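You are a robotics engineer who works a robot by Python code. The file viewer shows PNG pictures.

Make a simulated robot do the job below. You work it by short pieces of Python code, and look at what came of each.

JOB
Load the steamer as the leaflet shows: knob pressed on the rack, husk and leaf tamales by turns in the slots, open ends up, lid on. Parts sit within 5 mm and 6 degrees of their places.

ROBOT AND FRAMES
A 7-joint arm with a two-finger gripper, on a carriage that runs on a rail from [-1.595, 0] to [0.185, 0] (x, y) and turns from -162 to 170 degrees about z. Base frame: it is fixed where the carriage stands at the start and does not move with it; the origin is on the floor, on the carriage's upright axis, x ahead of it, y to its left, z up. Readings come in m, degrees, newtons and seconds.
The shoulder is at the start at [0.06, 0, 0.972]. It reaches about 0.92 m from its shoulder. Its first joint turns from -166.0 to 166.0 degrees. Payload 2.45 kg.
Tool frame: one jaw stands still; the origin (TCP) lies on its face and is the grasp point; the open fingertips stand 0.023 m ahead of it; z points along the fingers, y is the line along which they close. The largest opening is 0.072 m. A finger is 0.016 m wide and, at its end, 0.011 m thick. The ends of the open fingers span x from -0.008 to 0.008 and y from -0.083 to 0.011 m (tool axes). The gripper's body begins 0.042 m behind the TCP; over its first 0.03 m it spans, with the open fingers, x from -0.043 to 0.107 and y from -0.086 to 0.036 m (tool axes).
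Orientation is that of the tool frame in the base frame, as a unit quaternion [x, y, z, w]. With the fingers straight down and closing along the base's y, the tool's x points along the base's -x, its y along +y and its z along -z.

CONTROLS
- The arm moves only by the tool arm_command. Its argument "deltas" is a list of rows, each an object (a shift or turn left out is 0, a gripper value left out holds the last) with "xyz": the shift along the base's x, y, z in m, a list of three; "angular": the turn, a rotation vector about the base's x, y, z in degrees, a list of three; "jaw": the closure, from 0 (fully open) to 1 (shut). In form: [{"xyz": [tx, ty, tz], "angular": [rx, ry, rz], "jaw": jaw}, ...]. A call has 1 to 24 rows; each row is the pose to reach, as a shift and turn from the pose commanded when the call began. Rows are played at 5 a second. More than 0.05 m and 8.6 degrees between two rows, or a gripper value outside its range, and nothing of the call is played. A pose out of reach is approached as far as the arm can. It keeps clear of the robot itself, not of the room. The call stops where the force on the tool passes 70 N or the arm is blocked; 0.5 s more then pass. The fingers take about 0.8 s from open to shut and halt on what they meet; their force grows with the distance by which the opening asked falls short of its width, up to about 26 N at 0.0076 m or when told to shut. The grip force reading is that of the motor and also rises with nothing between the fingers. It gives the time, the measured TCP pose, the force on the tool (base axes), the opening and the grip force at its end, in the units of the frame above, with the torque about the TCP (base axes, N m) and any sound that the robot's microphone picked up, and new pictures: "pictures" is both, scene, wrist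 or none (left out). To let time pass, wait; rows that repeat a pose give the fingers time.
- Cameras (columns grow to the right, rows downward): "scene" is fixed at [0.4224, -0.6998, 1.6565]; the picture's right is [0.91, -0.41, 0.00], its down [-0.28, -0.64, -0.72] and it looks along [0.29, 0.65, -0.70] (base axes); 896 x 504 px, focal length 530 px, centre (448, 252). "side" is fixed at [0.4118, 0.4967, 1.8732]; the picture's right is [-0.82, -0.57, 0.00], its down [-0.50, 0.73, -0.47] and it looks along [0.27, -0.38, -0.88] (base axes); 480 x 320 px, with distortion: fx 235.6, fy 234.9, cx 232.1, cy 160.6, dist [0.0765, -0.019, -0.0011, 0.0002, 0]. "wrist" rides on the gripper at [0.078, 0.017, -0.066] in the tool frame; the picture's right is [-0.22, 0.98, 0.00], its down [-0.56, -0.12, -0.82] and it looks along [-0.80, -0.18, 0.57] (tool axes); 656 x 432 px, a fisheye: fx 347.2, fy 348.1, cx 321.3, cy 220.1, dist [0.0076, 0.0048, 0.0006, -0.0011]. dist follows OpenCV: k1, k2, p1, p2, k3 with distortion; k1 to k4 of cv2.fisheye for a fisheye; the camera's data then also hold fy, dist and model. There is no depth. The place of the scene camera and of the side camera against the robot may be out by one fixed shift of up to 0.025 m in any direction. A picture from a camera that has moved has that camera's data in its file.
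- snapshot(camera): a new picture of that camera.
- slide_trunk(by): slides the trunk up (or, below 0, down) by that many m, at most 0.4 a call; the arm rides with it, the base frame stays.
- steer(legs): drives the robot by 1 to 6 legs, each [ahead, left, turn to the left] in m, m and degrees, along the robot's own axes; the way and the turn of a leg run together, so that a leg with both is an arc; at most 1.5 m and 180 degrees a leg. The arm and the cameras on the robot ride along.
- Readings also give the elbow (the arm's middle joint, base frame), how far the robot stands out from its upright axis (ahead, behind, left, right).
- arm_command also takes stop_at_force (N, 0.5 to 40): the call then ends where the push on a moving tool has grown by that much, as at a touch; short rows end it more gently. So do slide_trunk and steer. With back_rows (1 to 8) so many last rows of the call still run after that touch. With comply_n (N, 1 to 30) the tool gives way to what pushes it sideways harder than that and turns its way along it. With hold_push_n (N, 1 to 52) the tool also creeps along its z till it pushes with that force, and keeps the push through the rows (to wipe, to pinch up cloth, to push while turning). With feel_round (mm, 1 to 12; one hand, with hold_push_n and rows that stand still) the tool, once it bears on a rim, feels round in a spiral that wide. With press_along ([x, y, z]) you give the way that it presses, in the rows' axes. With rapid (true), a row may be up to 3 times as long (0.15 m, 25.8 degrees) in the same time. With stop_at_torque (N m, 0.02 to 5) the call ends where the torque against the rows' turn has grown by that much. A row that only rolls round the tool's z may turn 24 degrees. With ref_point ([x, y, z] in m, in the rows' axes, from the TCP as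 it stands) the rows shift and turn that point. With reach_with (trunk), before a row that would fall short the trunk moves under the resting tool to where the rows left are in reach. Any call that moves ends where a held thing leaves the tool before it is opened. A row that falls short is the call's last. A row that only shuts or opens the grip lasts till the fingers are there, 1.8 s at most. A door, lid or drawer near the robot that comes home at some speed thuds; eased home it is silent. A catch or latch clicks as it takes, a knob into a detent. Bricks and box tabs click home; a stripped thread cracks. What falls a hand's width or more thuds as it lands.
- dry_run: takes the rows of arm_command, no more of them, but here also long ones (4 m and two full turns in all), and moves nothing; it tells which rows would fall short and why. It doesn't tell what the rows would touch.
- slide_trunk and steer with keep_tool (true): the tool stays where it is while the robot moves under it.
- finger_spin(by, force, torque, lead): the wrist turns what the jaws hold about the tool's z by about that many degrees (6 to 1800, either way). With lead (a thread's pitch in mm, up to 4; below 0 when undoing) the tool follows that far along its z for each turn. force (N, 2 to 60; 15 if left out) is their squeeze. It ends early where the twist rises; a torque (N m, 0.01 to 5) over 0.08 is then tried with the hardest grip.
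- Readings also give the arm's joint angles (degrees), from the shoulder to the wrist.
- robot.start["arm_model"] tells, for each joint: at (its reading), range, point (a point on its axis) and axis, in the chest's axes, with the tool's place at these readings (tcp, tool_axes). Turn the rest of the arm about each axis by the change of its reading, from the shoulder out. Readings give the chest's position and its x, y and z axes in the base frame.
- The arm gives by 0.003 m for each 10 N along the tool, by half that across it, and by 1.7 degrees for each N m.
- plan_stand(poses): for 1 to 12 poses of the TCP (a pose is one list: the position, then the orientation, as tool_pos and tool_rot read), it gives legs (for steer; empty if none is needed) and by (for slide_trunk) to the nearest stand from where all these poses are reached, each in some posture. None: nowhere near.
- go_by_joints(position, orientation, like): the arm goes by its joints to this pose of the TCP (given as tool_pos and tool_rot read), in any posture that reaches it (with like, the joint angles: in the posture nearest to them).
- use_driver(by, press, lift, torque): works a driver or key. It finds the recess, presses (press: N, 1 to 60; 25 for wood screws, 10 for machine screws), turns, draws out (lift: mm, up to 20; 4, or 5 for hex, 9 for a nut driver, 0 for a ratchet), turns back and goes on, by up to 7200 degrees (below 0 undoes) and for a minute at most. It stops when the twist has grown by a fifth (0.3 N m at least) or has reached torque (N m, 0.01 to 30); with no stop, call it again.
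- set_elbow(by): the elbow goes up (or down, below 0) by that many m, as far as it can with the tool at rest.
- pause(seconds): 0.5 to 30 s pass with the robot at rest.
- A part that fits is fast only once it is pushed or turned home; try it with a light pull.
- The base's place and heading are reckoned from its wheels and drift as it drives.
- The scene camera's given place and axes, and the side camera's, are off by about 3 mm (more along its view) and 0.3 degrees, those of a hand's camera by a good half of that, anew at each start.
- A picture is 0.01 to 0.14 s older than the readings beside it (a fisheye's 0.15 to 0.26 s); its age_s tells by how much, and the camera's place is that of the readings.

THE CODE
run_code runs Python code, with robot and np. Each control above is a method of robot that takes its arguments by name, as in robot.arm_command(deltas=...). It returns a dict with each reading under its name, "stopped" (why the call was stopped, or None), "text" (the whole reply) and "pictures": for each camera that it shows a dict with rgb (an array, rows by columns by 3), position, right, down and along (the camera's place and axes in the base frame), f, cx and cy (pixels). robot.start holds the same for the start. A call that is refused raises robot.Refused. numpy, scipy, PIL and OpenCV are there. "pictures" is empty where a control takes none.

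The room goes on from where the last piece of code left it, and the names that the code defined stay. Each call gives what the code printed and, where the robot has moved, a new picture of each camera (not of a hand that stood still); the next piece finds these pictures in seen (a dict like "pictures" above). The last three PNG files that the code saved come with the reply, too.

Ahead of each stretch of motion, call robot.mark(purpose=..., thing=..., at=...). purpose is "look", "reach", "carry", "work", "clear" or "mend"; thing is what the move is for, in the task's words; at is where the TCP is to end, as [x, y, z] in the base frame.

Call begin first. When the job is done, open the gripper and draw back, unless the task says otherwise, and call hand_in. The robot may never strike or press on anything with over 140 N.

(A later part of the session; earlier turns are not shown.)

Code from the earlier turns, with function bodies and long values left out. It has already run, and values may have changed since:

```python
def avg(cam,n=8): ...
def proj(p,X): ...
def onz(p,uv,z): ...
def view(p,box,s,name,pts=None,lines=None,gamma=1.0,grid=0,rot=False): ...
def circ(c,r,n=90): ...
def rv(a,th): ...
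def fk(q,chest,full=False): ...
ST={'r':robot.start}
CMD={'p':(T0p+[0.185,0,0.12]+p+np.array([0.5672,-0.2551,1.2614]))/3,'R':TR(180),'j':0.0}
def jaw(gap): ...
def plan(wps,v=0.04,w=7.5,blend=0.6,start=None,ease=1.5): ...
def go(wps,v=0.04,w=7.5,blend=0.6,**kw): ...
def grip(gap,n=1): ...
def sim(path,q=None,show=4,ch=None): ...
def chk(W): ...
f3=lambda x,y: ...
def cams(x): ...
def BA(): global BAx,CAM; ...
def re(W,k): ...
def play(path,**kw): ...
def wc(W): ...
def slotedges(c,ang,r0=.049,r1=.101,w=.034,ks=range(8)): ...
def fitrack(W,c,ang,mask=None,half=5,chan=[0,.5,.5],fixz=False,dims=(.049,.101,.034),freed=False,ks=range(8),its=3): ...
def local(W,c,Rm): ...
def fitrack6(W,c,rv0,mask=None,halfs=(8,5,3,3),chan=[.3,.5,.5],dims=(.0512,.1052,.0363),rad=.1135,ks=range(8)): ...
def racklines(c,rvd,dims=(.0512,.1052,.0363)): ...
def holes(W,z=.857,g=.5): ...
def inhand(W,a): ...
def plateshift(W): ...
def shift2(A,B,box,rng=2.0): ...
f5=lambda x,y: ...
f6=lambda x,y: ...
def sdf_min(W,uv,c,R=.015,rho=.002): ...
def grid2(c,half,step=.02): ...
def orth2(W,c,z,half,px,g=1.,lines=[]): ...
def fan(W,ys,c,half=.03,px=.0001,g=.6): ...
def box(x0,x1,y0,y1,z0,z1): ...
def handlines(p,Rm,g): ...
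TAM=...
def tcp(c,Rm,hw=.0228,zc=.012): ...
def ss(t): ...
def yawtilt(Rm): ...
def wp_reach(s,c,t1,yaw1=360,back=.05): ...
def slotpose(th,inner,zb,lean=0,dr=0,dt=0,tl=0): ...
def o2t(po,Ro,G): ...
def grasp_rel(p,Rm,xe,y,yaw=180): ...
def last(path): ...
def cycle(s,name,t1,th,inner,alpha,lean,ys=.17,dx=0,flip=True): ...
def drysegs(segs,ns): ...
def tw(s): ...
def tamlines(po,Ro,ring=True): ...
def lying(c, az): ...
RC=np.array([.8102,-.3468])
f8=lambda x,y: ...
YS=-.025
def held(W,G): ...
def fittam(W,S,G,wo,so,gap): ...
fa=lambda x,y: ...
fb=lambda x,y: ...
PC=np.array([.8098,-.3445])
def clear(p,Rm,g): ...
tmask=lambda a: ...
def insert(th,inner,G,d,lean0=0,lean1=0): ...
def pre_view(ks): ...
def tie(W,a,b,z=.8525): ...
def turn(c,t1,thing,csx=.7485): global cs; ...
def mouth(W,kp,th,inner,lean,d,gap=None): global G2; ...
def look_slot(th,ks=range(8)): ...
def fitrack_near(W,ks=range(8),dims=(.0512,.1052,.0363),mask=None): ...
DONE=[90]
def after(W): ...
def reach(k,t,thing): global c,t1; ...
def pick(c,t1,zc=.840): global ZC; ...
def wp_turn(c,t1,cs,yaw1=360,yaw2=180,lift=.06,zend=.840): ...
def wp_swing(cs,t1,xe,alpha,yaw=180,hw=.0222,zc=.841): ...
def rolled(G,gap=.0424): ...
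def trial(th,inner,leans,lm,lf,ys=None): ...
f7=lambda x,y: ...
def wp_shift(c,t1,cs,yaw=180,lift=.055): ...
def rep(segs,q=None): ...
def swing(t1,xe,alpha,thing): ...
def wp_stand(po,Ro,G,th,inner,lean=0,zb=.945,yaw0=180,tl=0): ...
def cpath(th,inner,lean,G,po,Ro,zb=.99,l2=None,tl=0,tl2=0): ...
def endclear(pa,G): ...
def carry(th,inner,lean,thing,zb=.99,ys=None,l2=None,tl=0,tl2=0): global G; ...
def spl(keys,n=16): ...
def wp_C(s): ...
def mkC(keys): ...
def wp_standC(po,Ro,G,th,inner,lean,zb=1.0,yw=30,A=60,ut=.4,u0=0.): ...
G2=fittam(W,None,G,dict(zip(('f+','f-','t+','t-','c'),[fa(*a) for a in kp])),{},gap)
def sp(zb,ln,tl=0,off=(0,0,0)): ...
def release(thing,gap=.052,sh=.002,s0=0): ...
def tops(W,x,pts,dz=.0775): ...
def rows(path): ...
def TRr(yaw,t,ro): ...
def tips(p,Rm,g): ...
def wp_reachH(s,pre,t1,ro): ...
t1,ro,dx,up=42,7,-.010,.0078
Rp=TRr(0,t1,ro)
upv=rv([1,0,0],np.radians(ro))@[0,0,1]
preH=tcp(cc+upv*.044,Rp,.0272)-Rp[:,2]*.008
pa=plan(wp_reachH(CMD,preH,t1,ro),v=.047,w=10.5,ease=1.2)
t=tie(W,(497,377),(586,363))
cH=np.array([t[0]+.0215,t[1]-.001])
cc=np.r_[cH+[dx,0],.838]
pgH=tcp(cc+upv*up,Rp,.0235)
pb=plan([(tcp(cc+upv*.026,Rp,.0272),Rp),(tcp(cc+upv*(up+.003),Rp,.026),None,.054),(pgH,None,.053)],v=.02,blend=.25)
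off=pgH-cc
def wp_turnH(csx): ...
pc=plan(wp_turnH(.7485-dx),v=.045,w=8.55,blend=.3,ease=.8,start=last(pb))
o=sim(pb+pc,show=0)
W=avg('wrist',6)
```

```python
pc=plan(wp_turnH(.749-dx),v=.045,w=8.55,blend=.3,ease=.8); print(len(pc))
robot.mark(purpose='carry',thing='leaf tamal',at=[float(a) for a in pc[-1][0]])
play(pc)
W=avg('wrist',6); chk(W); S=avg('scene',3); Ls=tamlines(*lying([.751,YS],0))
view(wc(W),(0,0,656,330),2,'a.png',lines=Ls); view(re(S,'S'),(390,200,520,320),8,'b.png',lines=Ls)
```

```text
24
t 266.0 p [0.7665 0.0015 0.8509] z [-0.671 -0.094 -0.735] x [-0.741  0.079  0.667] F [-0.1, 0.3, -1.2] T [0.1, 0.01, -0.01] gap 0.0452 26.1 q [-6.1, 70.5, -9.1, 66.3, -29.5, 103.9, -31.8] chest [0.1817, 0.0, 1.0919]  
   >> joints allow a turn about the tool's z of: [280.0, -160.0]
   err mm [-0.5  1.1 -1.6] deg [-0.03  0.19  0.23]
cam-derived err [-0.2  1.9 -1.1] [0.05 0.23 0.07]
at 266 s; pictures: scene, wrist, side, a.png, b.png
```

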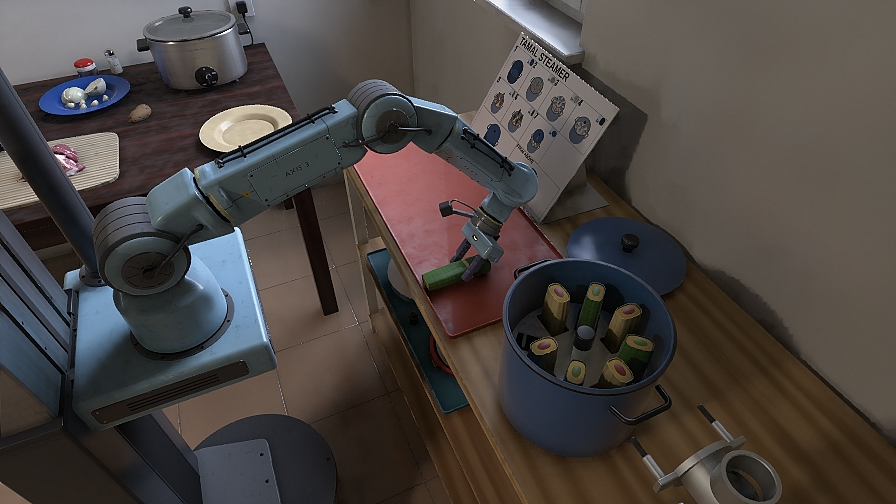

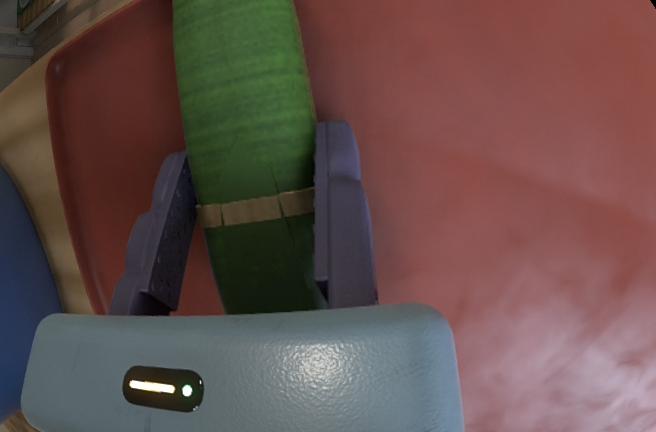

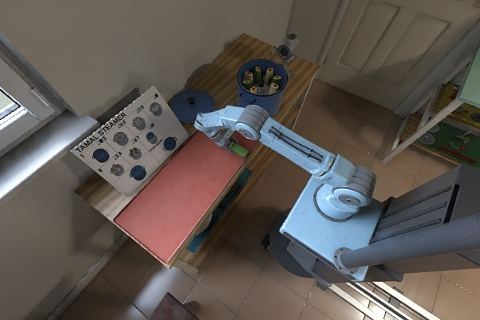

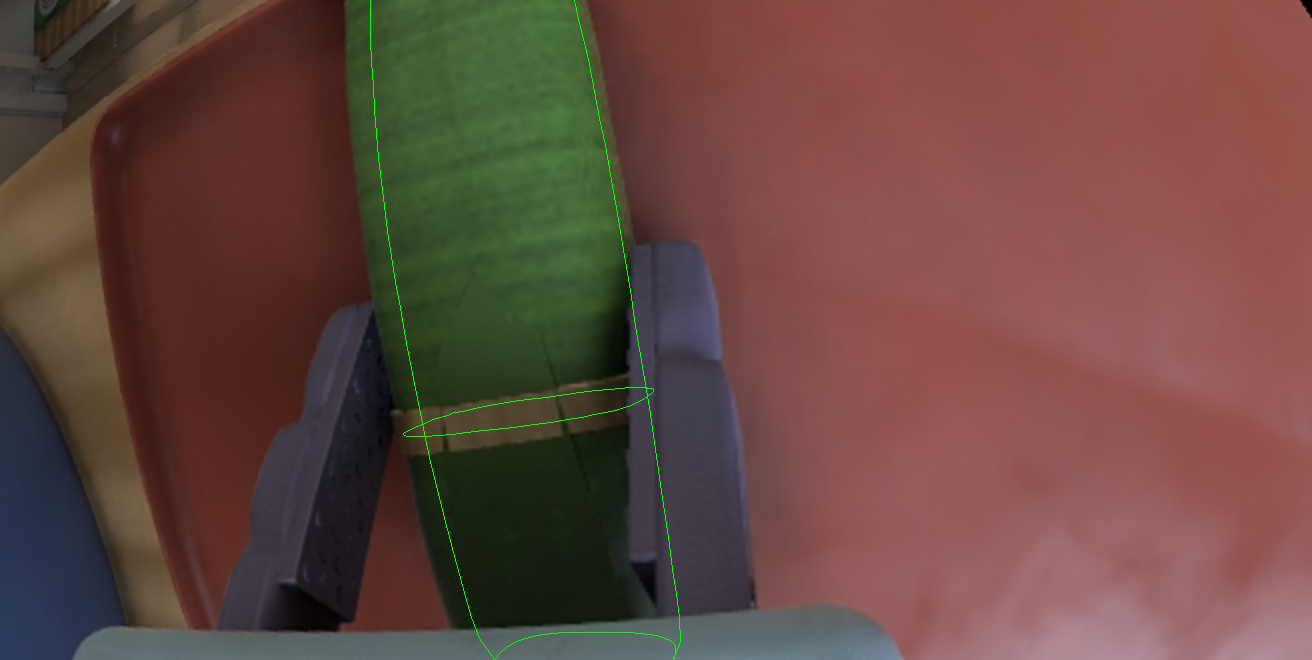

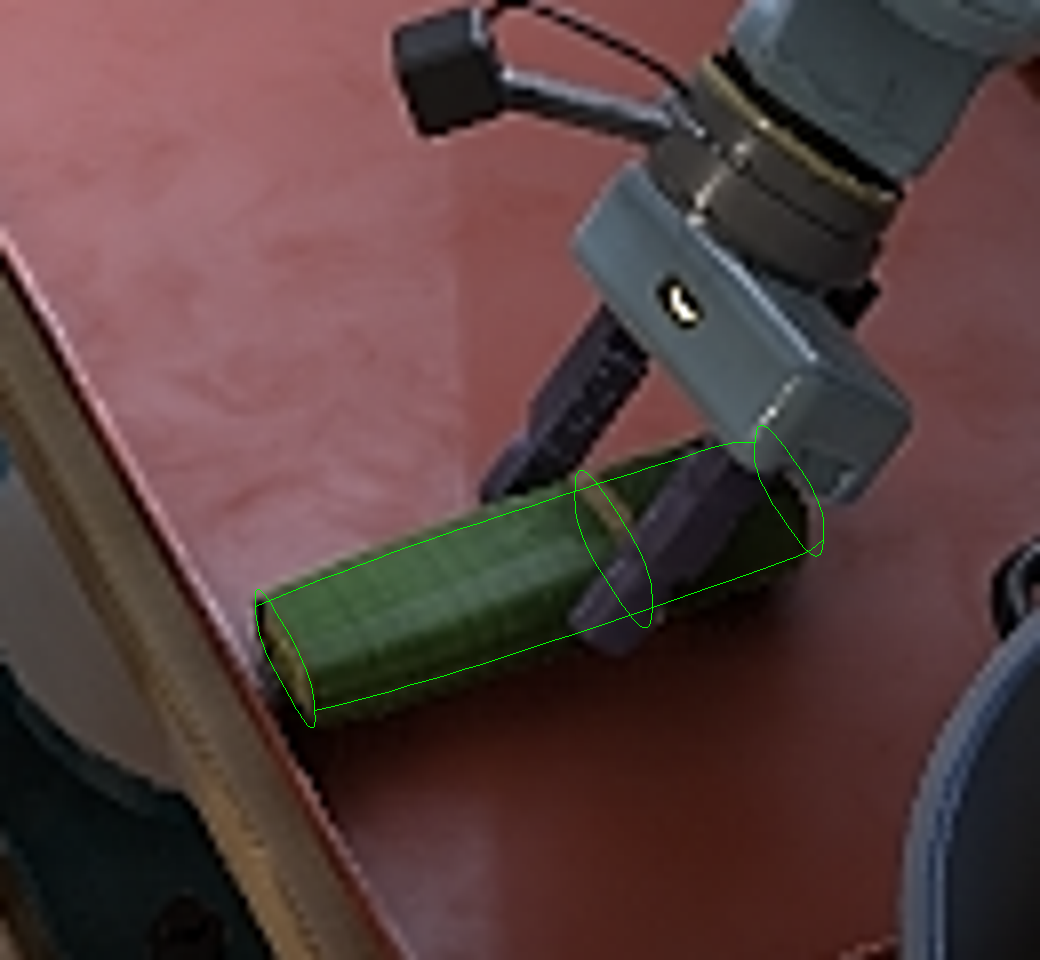

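```python
xe=.678; yH=-.0243; al=7; cs=[.759,yH]
a=np.array([.759,yH,.846]); b=np.array([xe+.0235,yH,.8405]); wsw=[(tcp(a+[0,0,.002],TRr(180,t1,ro),.0275),TRr(180,t1,ro),.057)]
for u in np.linspace(0,1,13)[1:]:
    Rm=TRr(180,t1+(-(90-al)-t1)*u,ro*(1-ss(u/.4))); p=a+(b-a)*ss(u/.72)+[0,0,.003*(1-u)]; wsw.append((tcp(p,Rm,.027 if u<.95 else .0222),Rm,.057))
pa=plan(wsw,w=8,blend=.15); rep([pa]); t=robot.dry_run(deltas=rows(pa))['text']; print(t); assert t.startswith('every')
for p,Rm,j in pa[-7:]: print((p+Rm@[.107,.017,-.042]).round(3))
robot.mark(purpose='reach',thing='leaf tamal, open end',at=[float(v) for v in wsw[-1][0]])
play([(CMD['p']+[0,0,-.0008],CMD['R'],jaw(.057))])
go(wsw,w=8,blend=.15)
S=avg('scene',3); u,v=proj(CAM['S'],[.70,cs[1],.84]).astype(int)
view(re(S,'S'),(u-85,v-60,u+85,v+60),7,'b.png',lines=tamlines(*lying([xe+.072,cs[1]],0))+handlines(CMD['p'],CMD['R'],.057)[:12])
th,inner=135,False; trial(th,inner,(0,),1,.5,ys=yH)
```

```text
18 end [  21.   78.   19.  137.   43. -145.   31.] min [  69.  -28. -145.  -30.] max [140.  43. 100.  31.] err 0.0 step 16.0
every row is in reach
[0.587 0.02  0.808]
[0.592 0.02  0.793]
[0.599 0.02  0.779]
[0.608 0.02  0.765]
[0.619 0.019 0.754]
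[0.631 0.016 0.744]
[0.635 0.015 0.741]
t 266.5 p [0.7664 0.0017 0.8508] z [-0.671 -0.094 -0.735] x [-0.741  0.079  0.667] F [-0.2, 1.0, 0.2] T [0.02, -0.02, 0.0] gap 0.0572 0.1 q [-6.1, 70.6, -9.1, 66.3, -29.5, 103.9, -31.8] chest [0.1816, 0.0001, 1.0919]  
   >> joints allow a turn about the tool's z of: [280.0, -160.0]
   err mm [-0.6  1.3 -0.9] deg [-0.03  0.19  0.23]
t 270.6 p [ 0.6879 -0.0017  0.8427] z [ 0.992  0.    -0.127] x [-0.127  0.    -0.992] F [0.5, 0.2, 0.3] T [0.01, 0.01, -0.02] gap 0.0572 0.1 q [18.7, 77.5, 16.9, 136.4, 45.0, -145.2, 34.5] chest [0.1816, 0.0001, 1.0919]  
   >> joints allow a turn about the tool's z of: [230.0, -280.0]
   err mm [-1.7  0.4  0.7] deg [0.   0.29 0.  ]
clear (5.4, 6.0)
0 [80. 81. 83. 85. 86. 84. 80. 75. 77. 80. 82. 84. 86. 86.] -96.0 0.0 every row is in reach
at 271 s; pictures: scene, wrist, side, b.png
```

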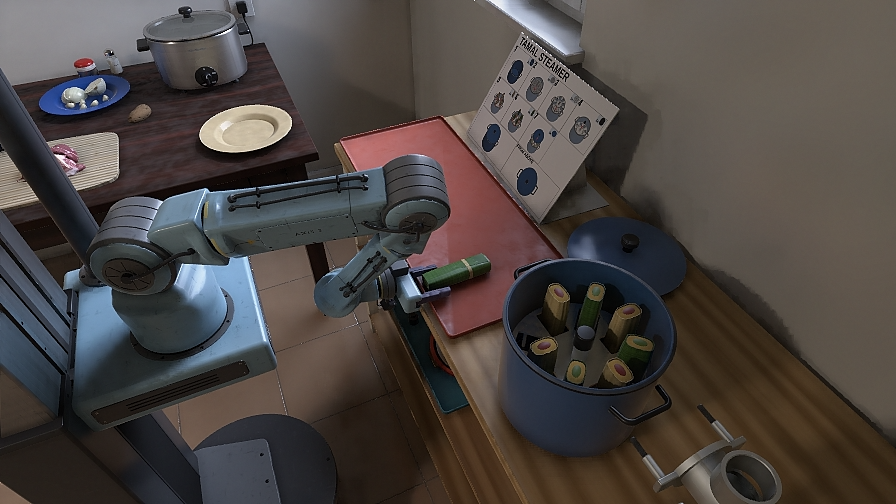

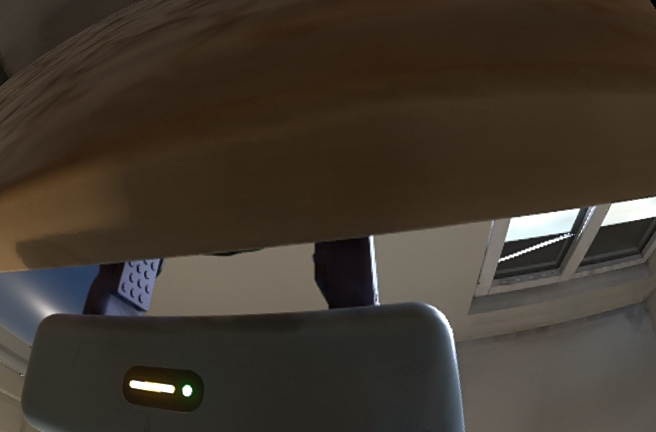

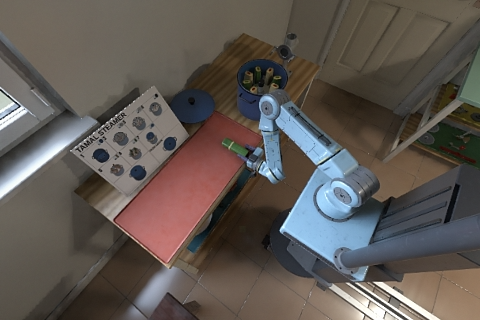

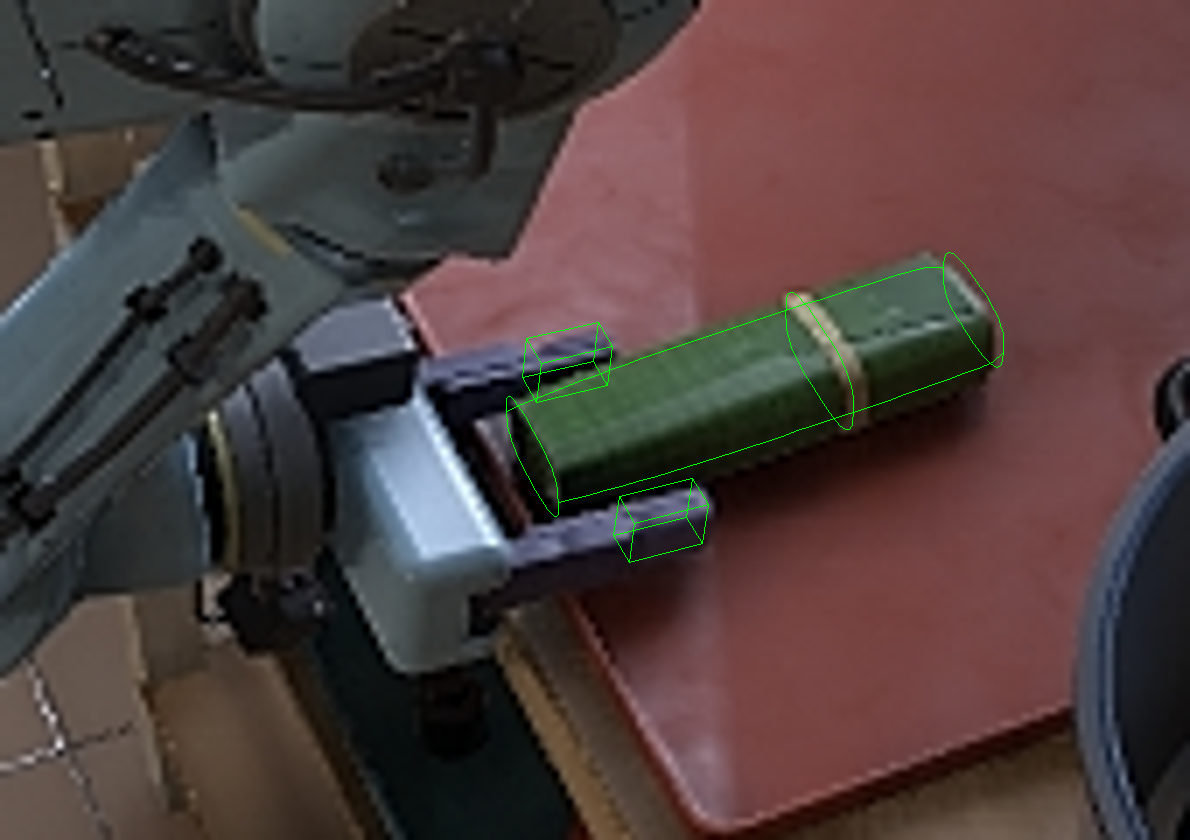

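```python
G,po,Ro=grasp_rel(CMD['p'],CMD['R'],xe,yH); pa=cpath(th,inner,1,G,po,Ro,1.0); endclear(pa,G)
for p,Rm,j in pa:
    e=p+Rm@G[0]; r=np.linalg.norm(e[:2]-np.array(PC[:2]))
    assert not(.088<r<.17 and e[2]<1.042)
W,S=carry(th,inner,1,'leaf tamal',zb=1.0,ys=yH)
```

```text
(0.184, 1.055) (0.152, 1.055) (0.118, 1.055) (0.086, 1.047) (0.076, 1.015) (0.076, 1.0) 
t 271.6 p [ 0.6878 -0.0017  0.8426] z [ 0.992 -0.001 -0.126] x [-0.126  0.002 -0.992] F [-1.1, -0.2, -0.1] T [0.03, 0.0, -0.01] gap 0.0423 25.7 q [18.8, 77.6, 17.0, 136.3, 45.0, -145.3, 34.5] chest [0.1816, 0.0001, 1.0919]  
   >> mean force: [-0.16, -0.01, 0.03]
   >> joints allow a turn about the tool's z of: [230.0, -280.0]
   err mm [-1.8  0.4  0.6] deg [ 0.08  0.22 -0.09]
23
t 276.7 p [ 0.7418 -0.2744  1.1324] z [-0.096 -0.076 -0.992] x [-0.701 -0.703  0.122] F [-0.4, -0.4, -1.9] T [0.05, 0.03, 0.02] gap 0.0423 25.1 q [28.4, 35.4, 3.0, 77.0, -32.9, 84.0, -92.0] chest [0.1811, -0.0001, 1.0905]  
   >> joints allow a turn about the tool's z of: [360.0, -90.0]
   err mm [-2.6  0.3 -0.3] deg [ 0.06  0.06 -0.04]
cam-derived err [-1.   3.   0.2] [-0.04  0.04 -0.1 ]
at 277 s; pictures: scene, wrist, side, a.png, b.png
```

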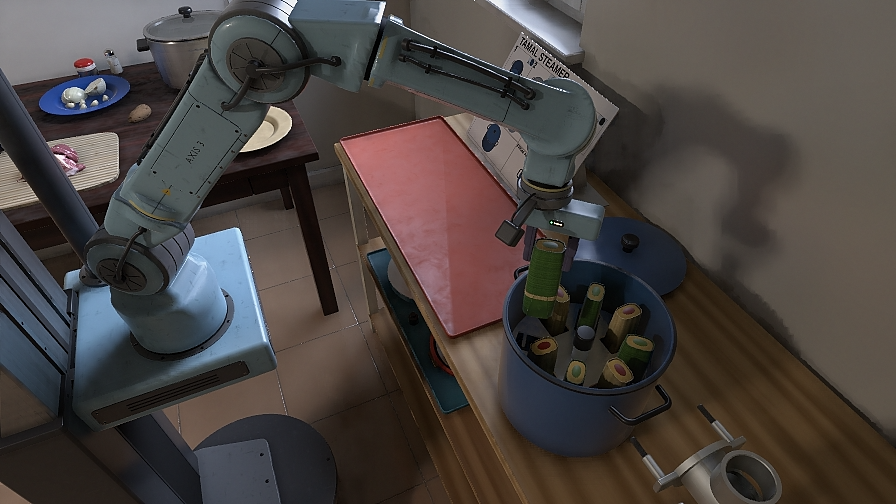

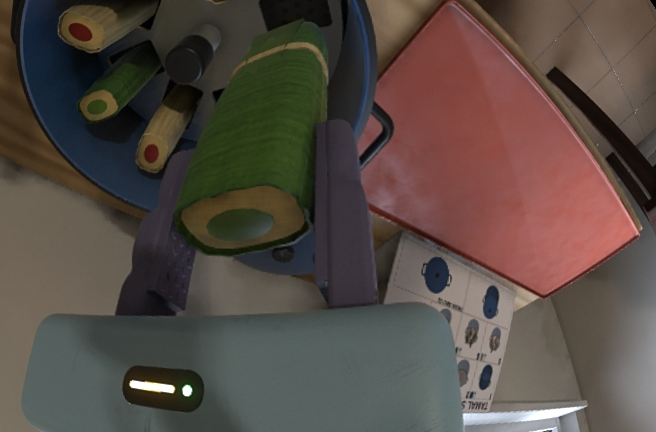

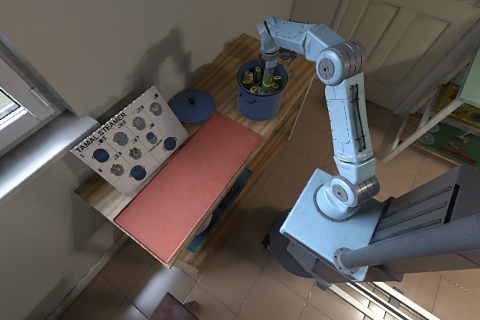

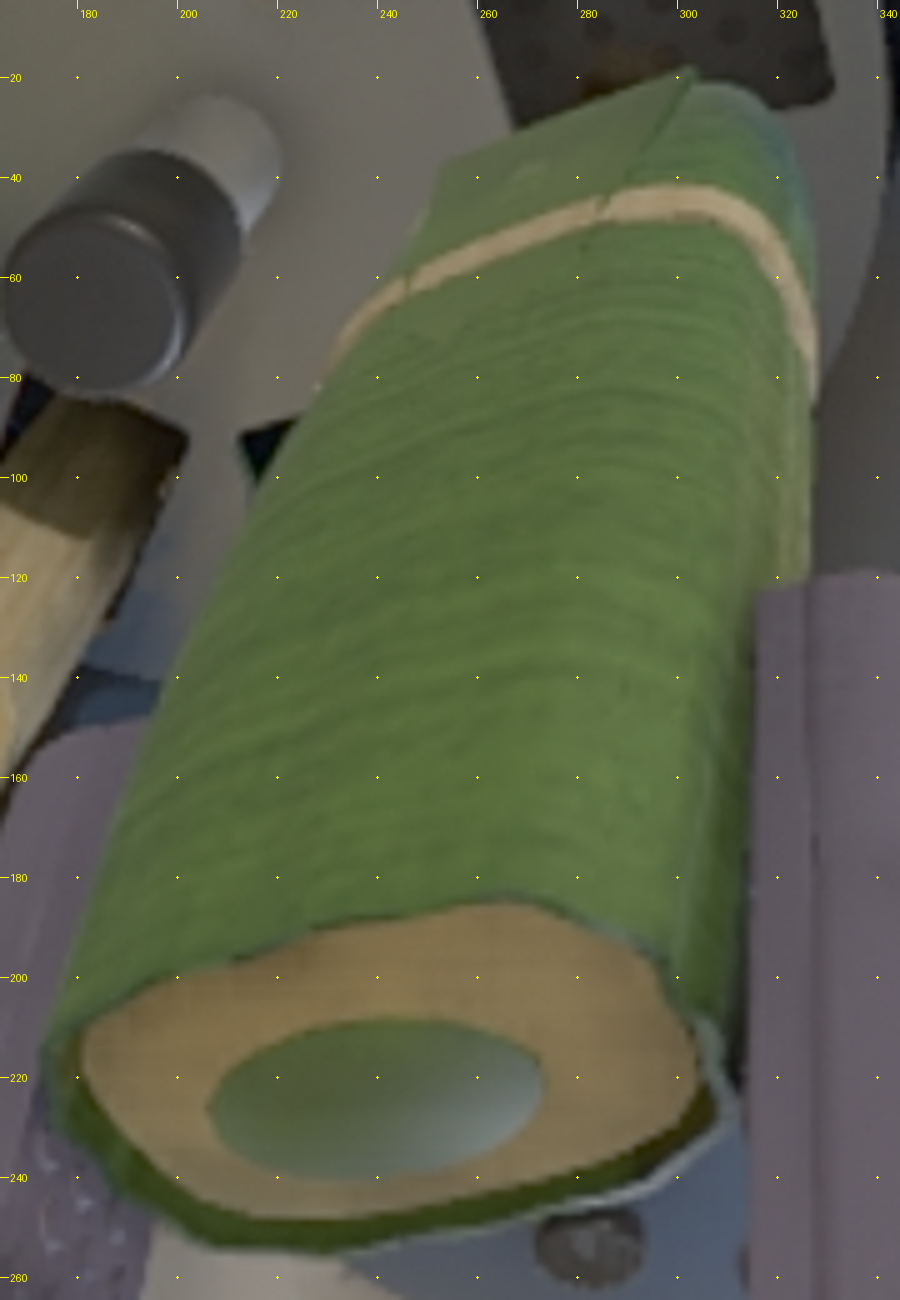

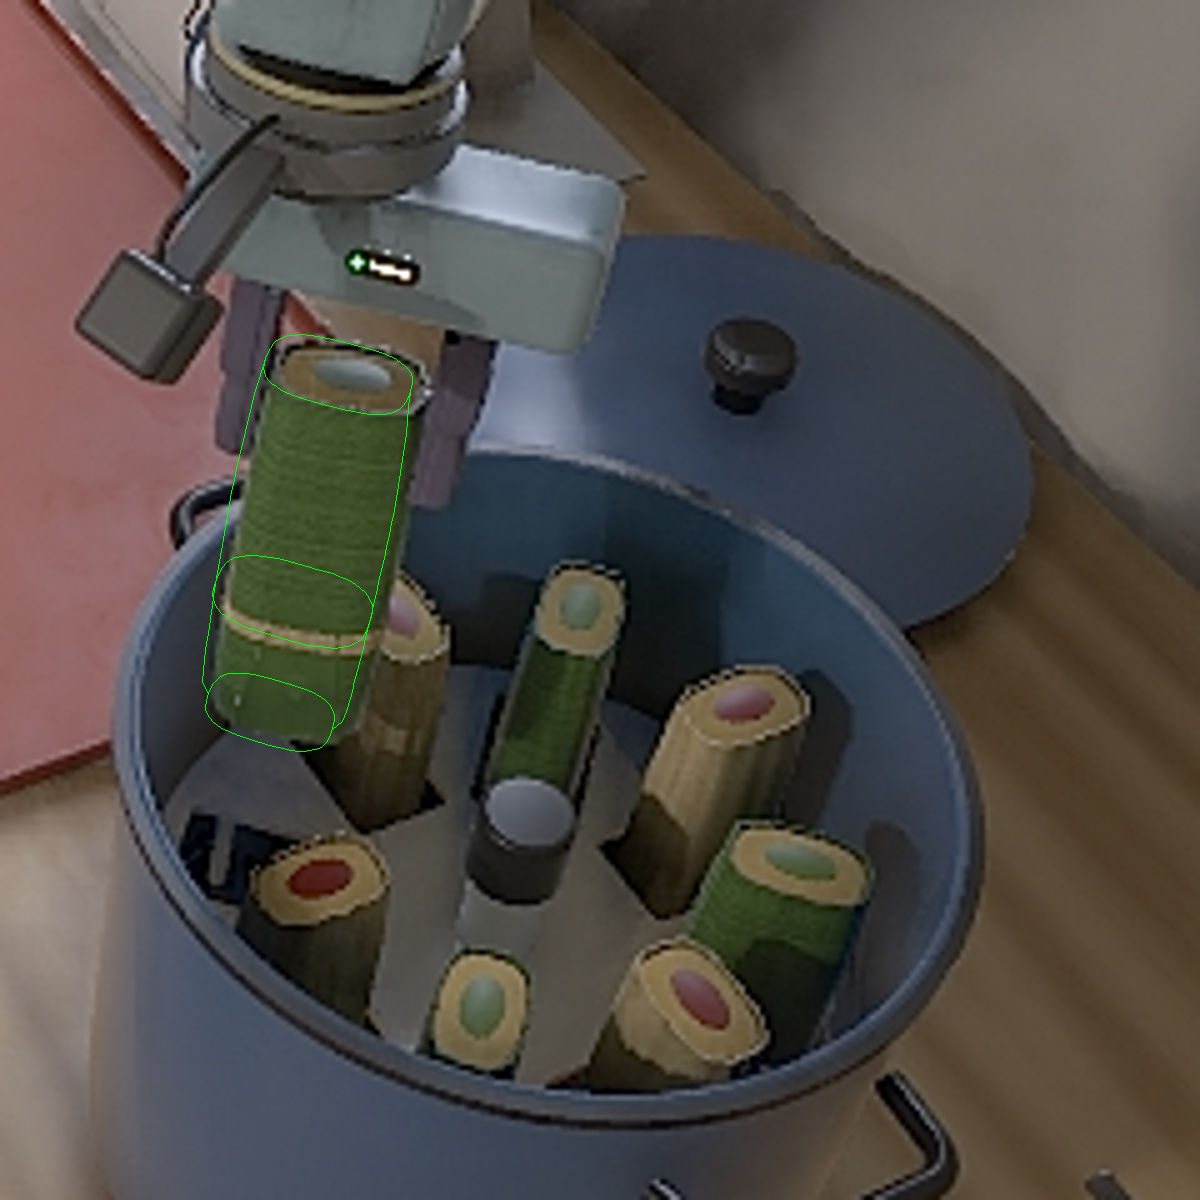

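```python
WL5=W
W=mouth(W,[(693,66),(439,164),(603,208),(408,285),(376,1097)],th,inner,1.2,[.0035,-.002])
```

```text
shift [-1.9 -1.8 -1.8] rot [ 1.5  0.  -8.3] px [1.  0.3] end moved [-2.  -3.  -1.9] res [ 2.3 -1.  -2.   1.4  1.5 -0.9 -1.4  0.6  0.4 -0.3]
clear (4.5, 6.0) (216.58012415361202, 7.030440639412845)
every row is in reach
t 278.1 p [ 0.7485 -0.2747  1.0614] z [-0.114 -0.055 -0.992] x [-0.792 -0.597  0.124] F [-0.1, -0.1, -2.0] T [0.02, -0.02, 0.02] gap 0.0423 25.4 q [27.7, 40.4, 1.7, 80.5, -28.7, 75.3, -80.7] chest [0.1813, -0.0001, 1.0905]  
   >> joints allow a turn about the tool's z of: [360.0, -110.0]
   err mm [-0.1  1.  -1. ] deg [-0.14 -0.19  0.24]
cam-derived err [-0.1  2.4 -1.9] [-0.12 -0.02  0.16]
rack [ 0.8129 -0.3473  0.9201 -0.3153] 29 0.09 end [ 0.7586 -0.2915  0.9292] dr,dt mm 0.0 -0.6 dxy [0.4104 0.4668] axis [-0.0145  0.0128 -0.9998]
at 278 s; pictures: scene, wrist, side, a.png, b.png
```

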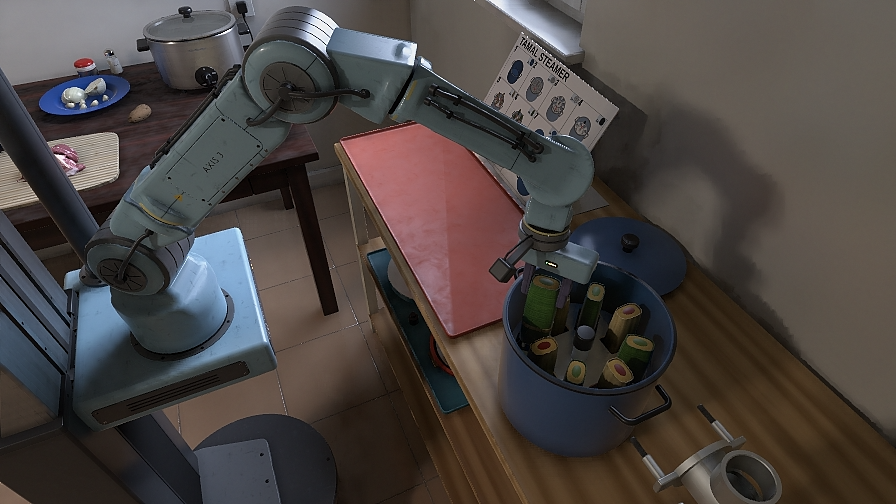

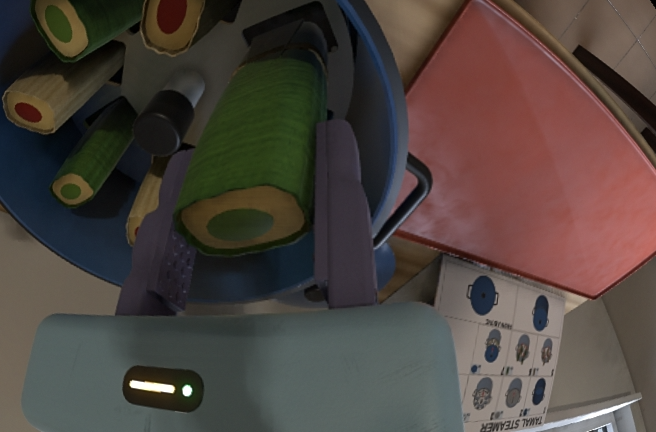

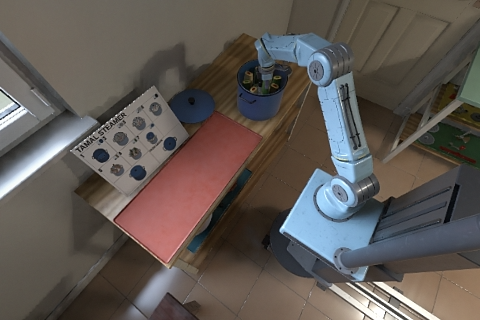

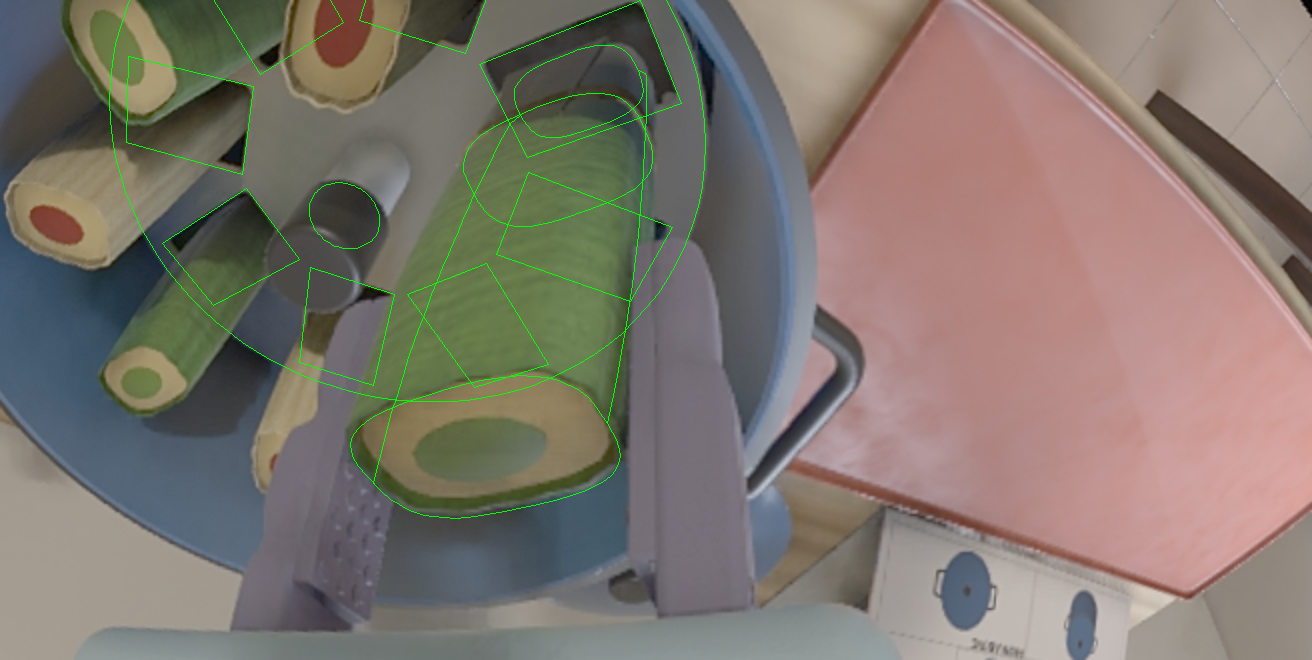

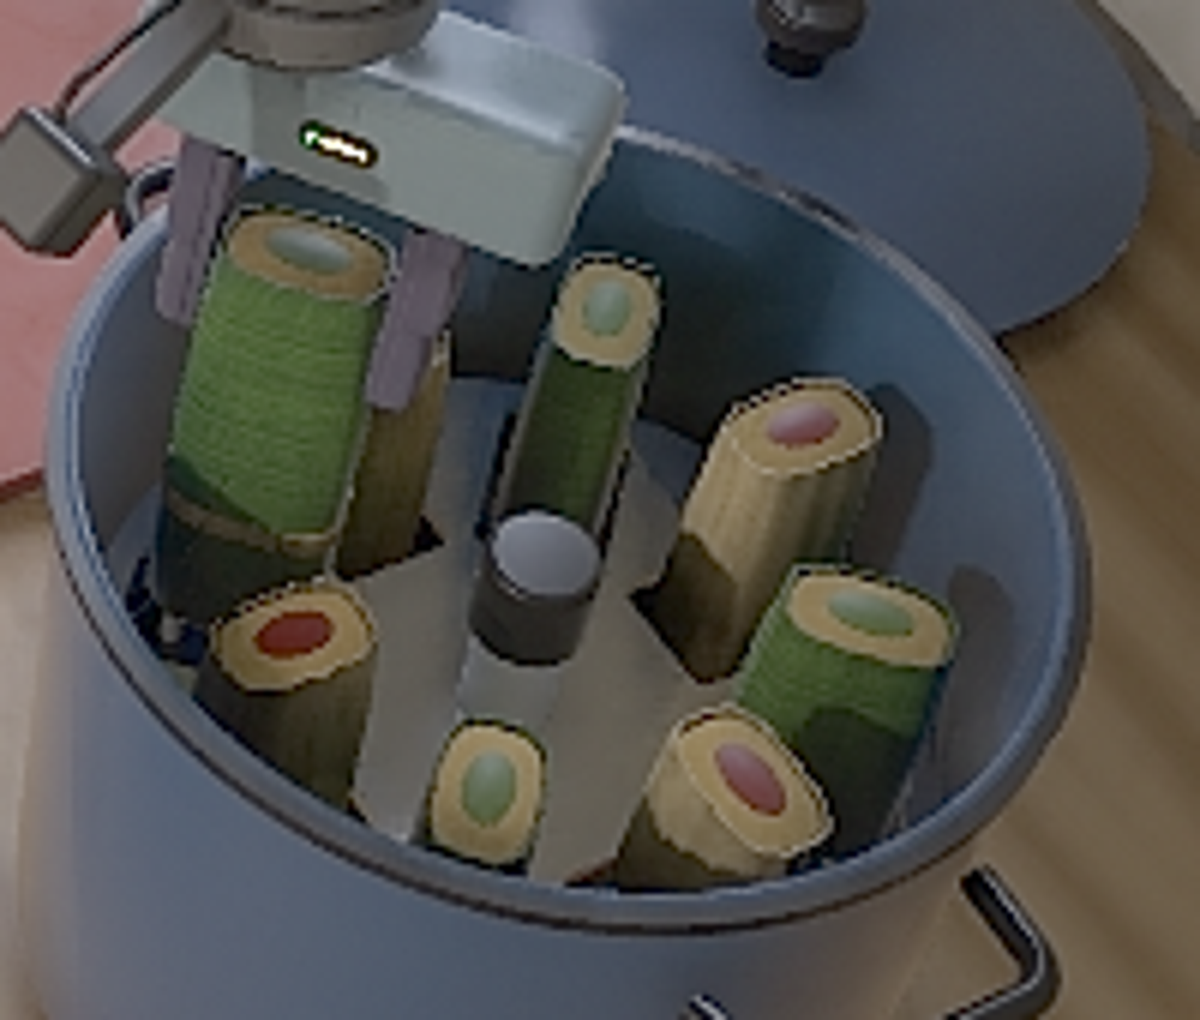

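```python
d=[.0034,-.0024]
r=insert(th,inner,G2,d,1.2,.6); W=look_slot(th)
```

```text
t 282.3 p [ 0.7461 -0.2735  0.9874] z [-0.107 -0.059 -0.993] x [-0.794 -0.595  0.121] F [0.0, -0.5, 0.3] T [-0.01, 0.03, 0.01] gap 0.0423 25.6 q [27.8, 45.3, 1.8, 85.3, -25.8, 63.0, -75.0] chest [0.1811, 0.0, 1.0905] STOP stopped in row 18: the force on the tool changed by as much as was asked; the commanded pose now lies on the row's line, as far along as the tool got
   >> joints allow a turn about the tool's z of: [350.0, -110.0]
   >> stopped in row 18: the force on the tool changed by as much as was asked; the commanded pose now lies on the row's line, as far along as the tool got
cam-derived err [-0.7  2.4 -0.8] [ 0.07 -0.12  0.25]
rack [ 0.8129 -0.347   0.9227 -0.3292] 20 0.1 end [ 0.7576 -0.2909  0.8559] dr,dt mm 0.0 -0.0 dxy [-0.0195  0.0275] axis [-0.0053  0.0085 -0.9999]
at 282 s; pictures: scene, wrist, side, a.png, b.png
```

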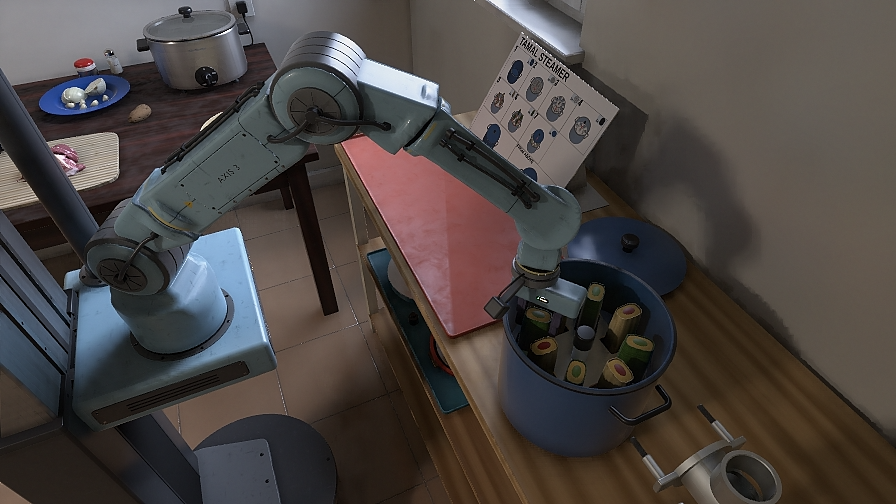

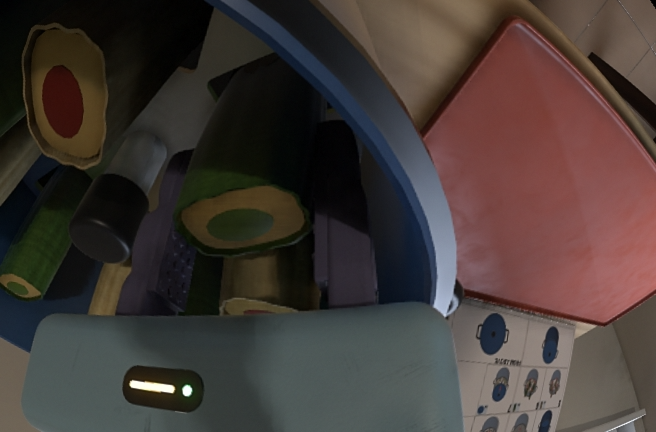

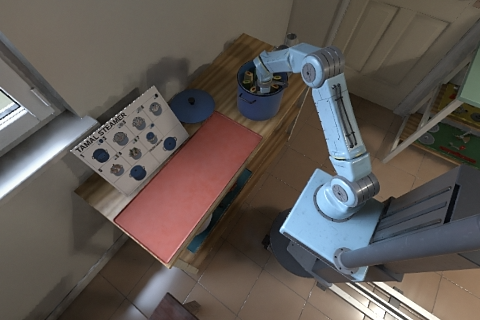

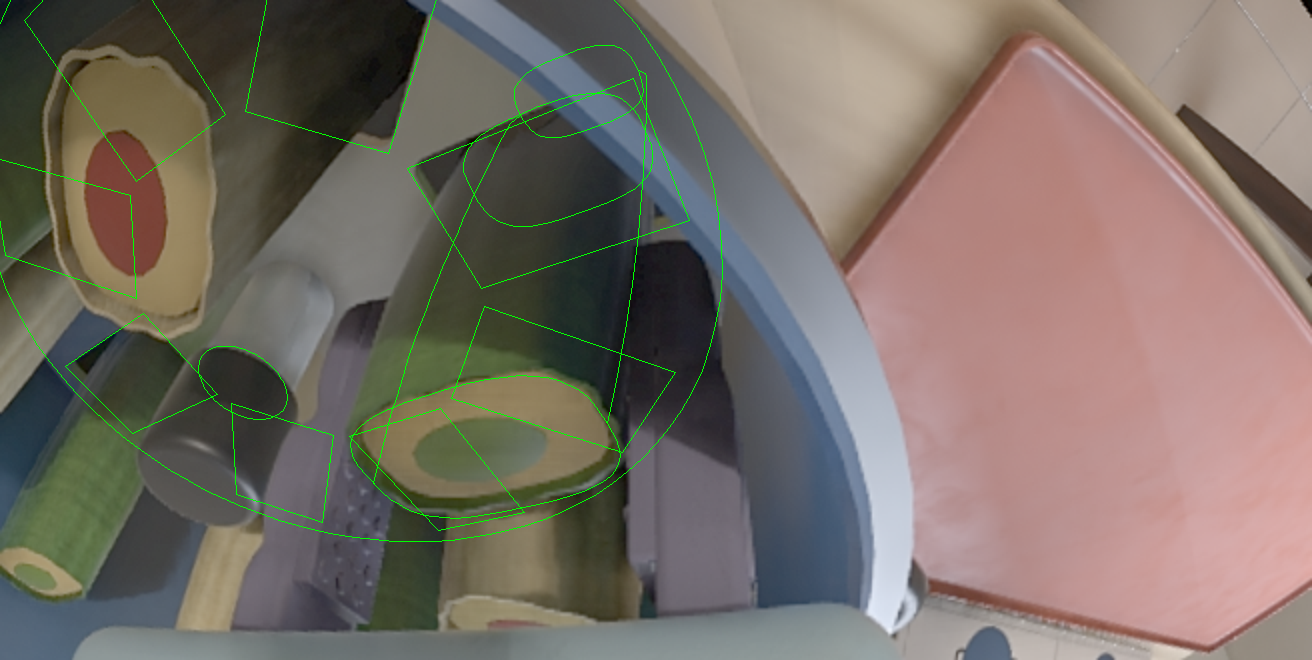

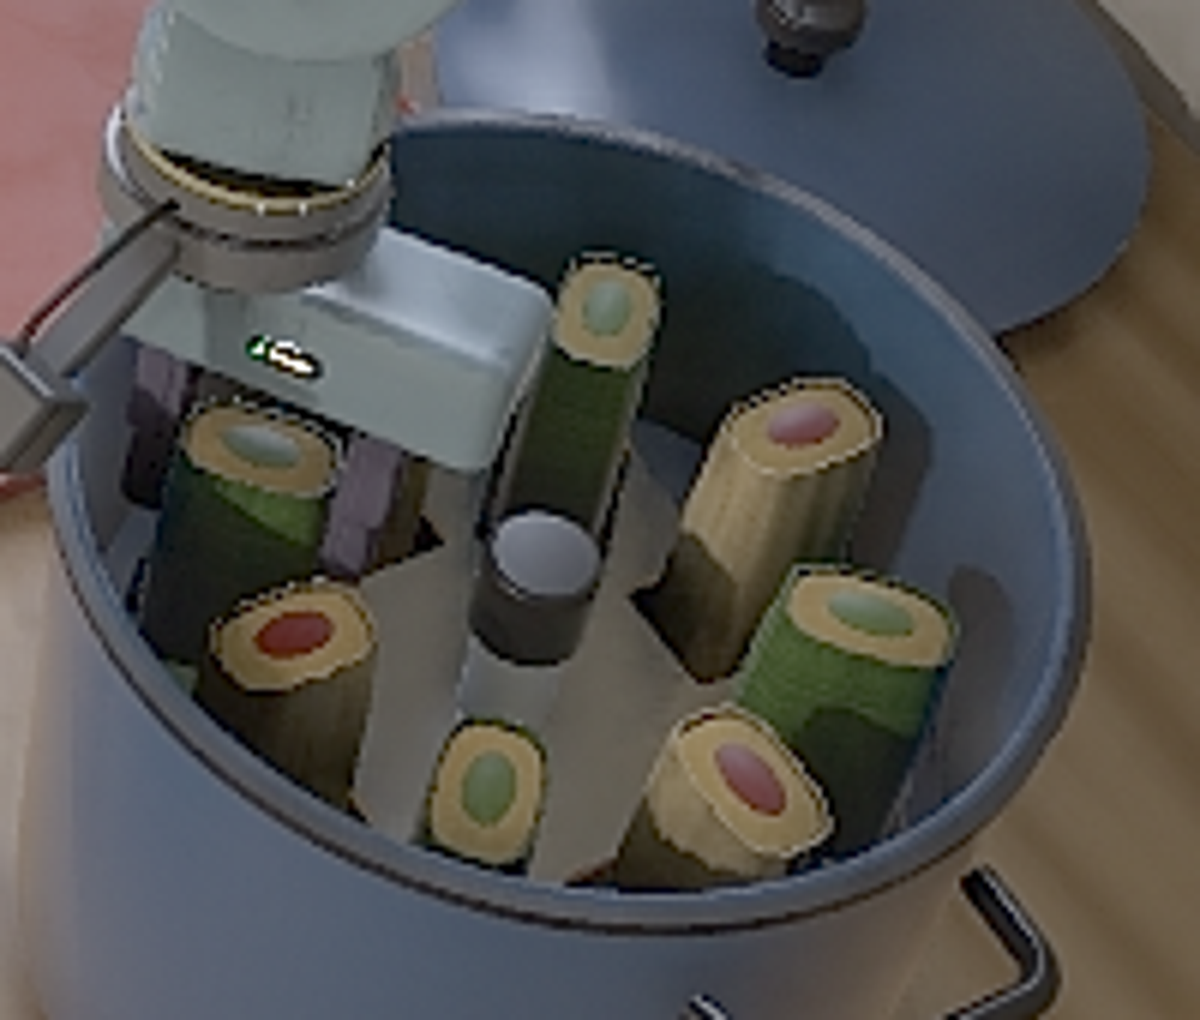

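```python
W=release('leaf tamal',.05,.0015); DONE.append(th); W8=W
x,n,md=fitrack_near(wc(W),range(8)); print(x,n,md)
LL=[tamlines(*slotpose(t,False,.857))[-1]+(x[:3]-np.r_[RC,.923]) for t in DONE]+racklines(x[:3],[0,0,x[3]])
view(wc(W),(0,0,656,330),2,'c.png',lines=LL,gamma=.5)
S=avg('scene',12); D=avg('side',12)
LID=np.array([1.105,-.122]); Ll=[circ([*LID,.828],.124),circ([*LID,.872],.016)]
view(re(S,'S'),(555,205,700,305),9,'a.png',lines=Ll,gamma=.5); view(re(D,'D'),(160,80,225,130),16,'b.png',lines=Ll,gamma=.5)
```

```text
t 282.8 p [ 0.746  -0.2734  0.9874] z [-0.107 -0.059 -0.993] x [-0.794 -0.595  0.121] F [0.4, 0.1, 0.2] T [0.0, 0.0, -0.02] gap 0.0496 0.1 q [27.8, 45.3, 1.8, 85.4, -25.8, 63.0, -75.0] chest [0.1811, 0.0, 1.0905]  
   >> joints allow a turn about the tool's z of: [350.0, -110.0]
   err mm [-1.   1.2 -0.2] deg [ 0.06 -0.2   0.16]
t 284.1 p [ 0.7444 -0.2731  1.0497] z [-0.105 -0.058 -0.993] x [-0.795 -0.596  0.119] F [0.1, 0.8, -0.3] T [-0.01, 0.0, 0.0] gap 0.0496 0.0 q [27.8, 40.5, 1.8, 82.7, -27.8, 71.9, -79.1] chest [0.1812, 0.0, 1.0905]  
   >> joints allow a turn about the tool's z of: [360.0, -110.0]
   err mm [-1.7  0.3 -0.2] deg [ 0.09 -0.3   0.16]
cam-derived err [-0.5  0.9 -0.3] [ 0.06 -0.08  0.21]
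[ 0.8117 -0.3483  0.9223 -0.2228] 26 0.0911600420467791
at 284 s; pictures: scene, wrist, side, c.png, a.png, b.png
```

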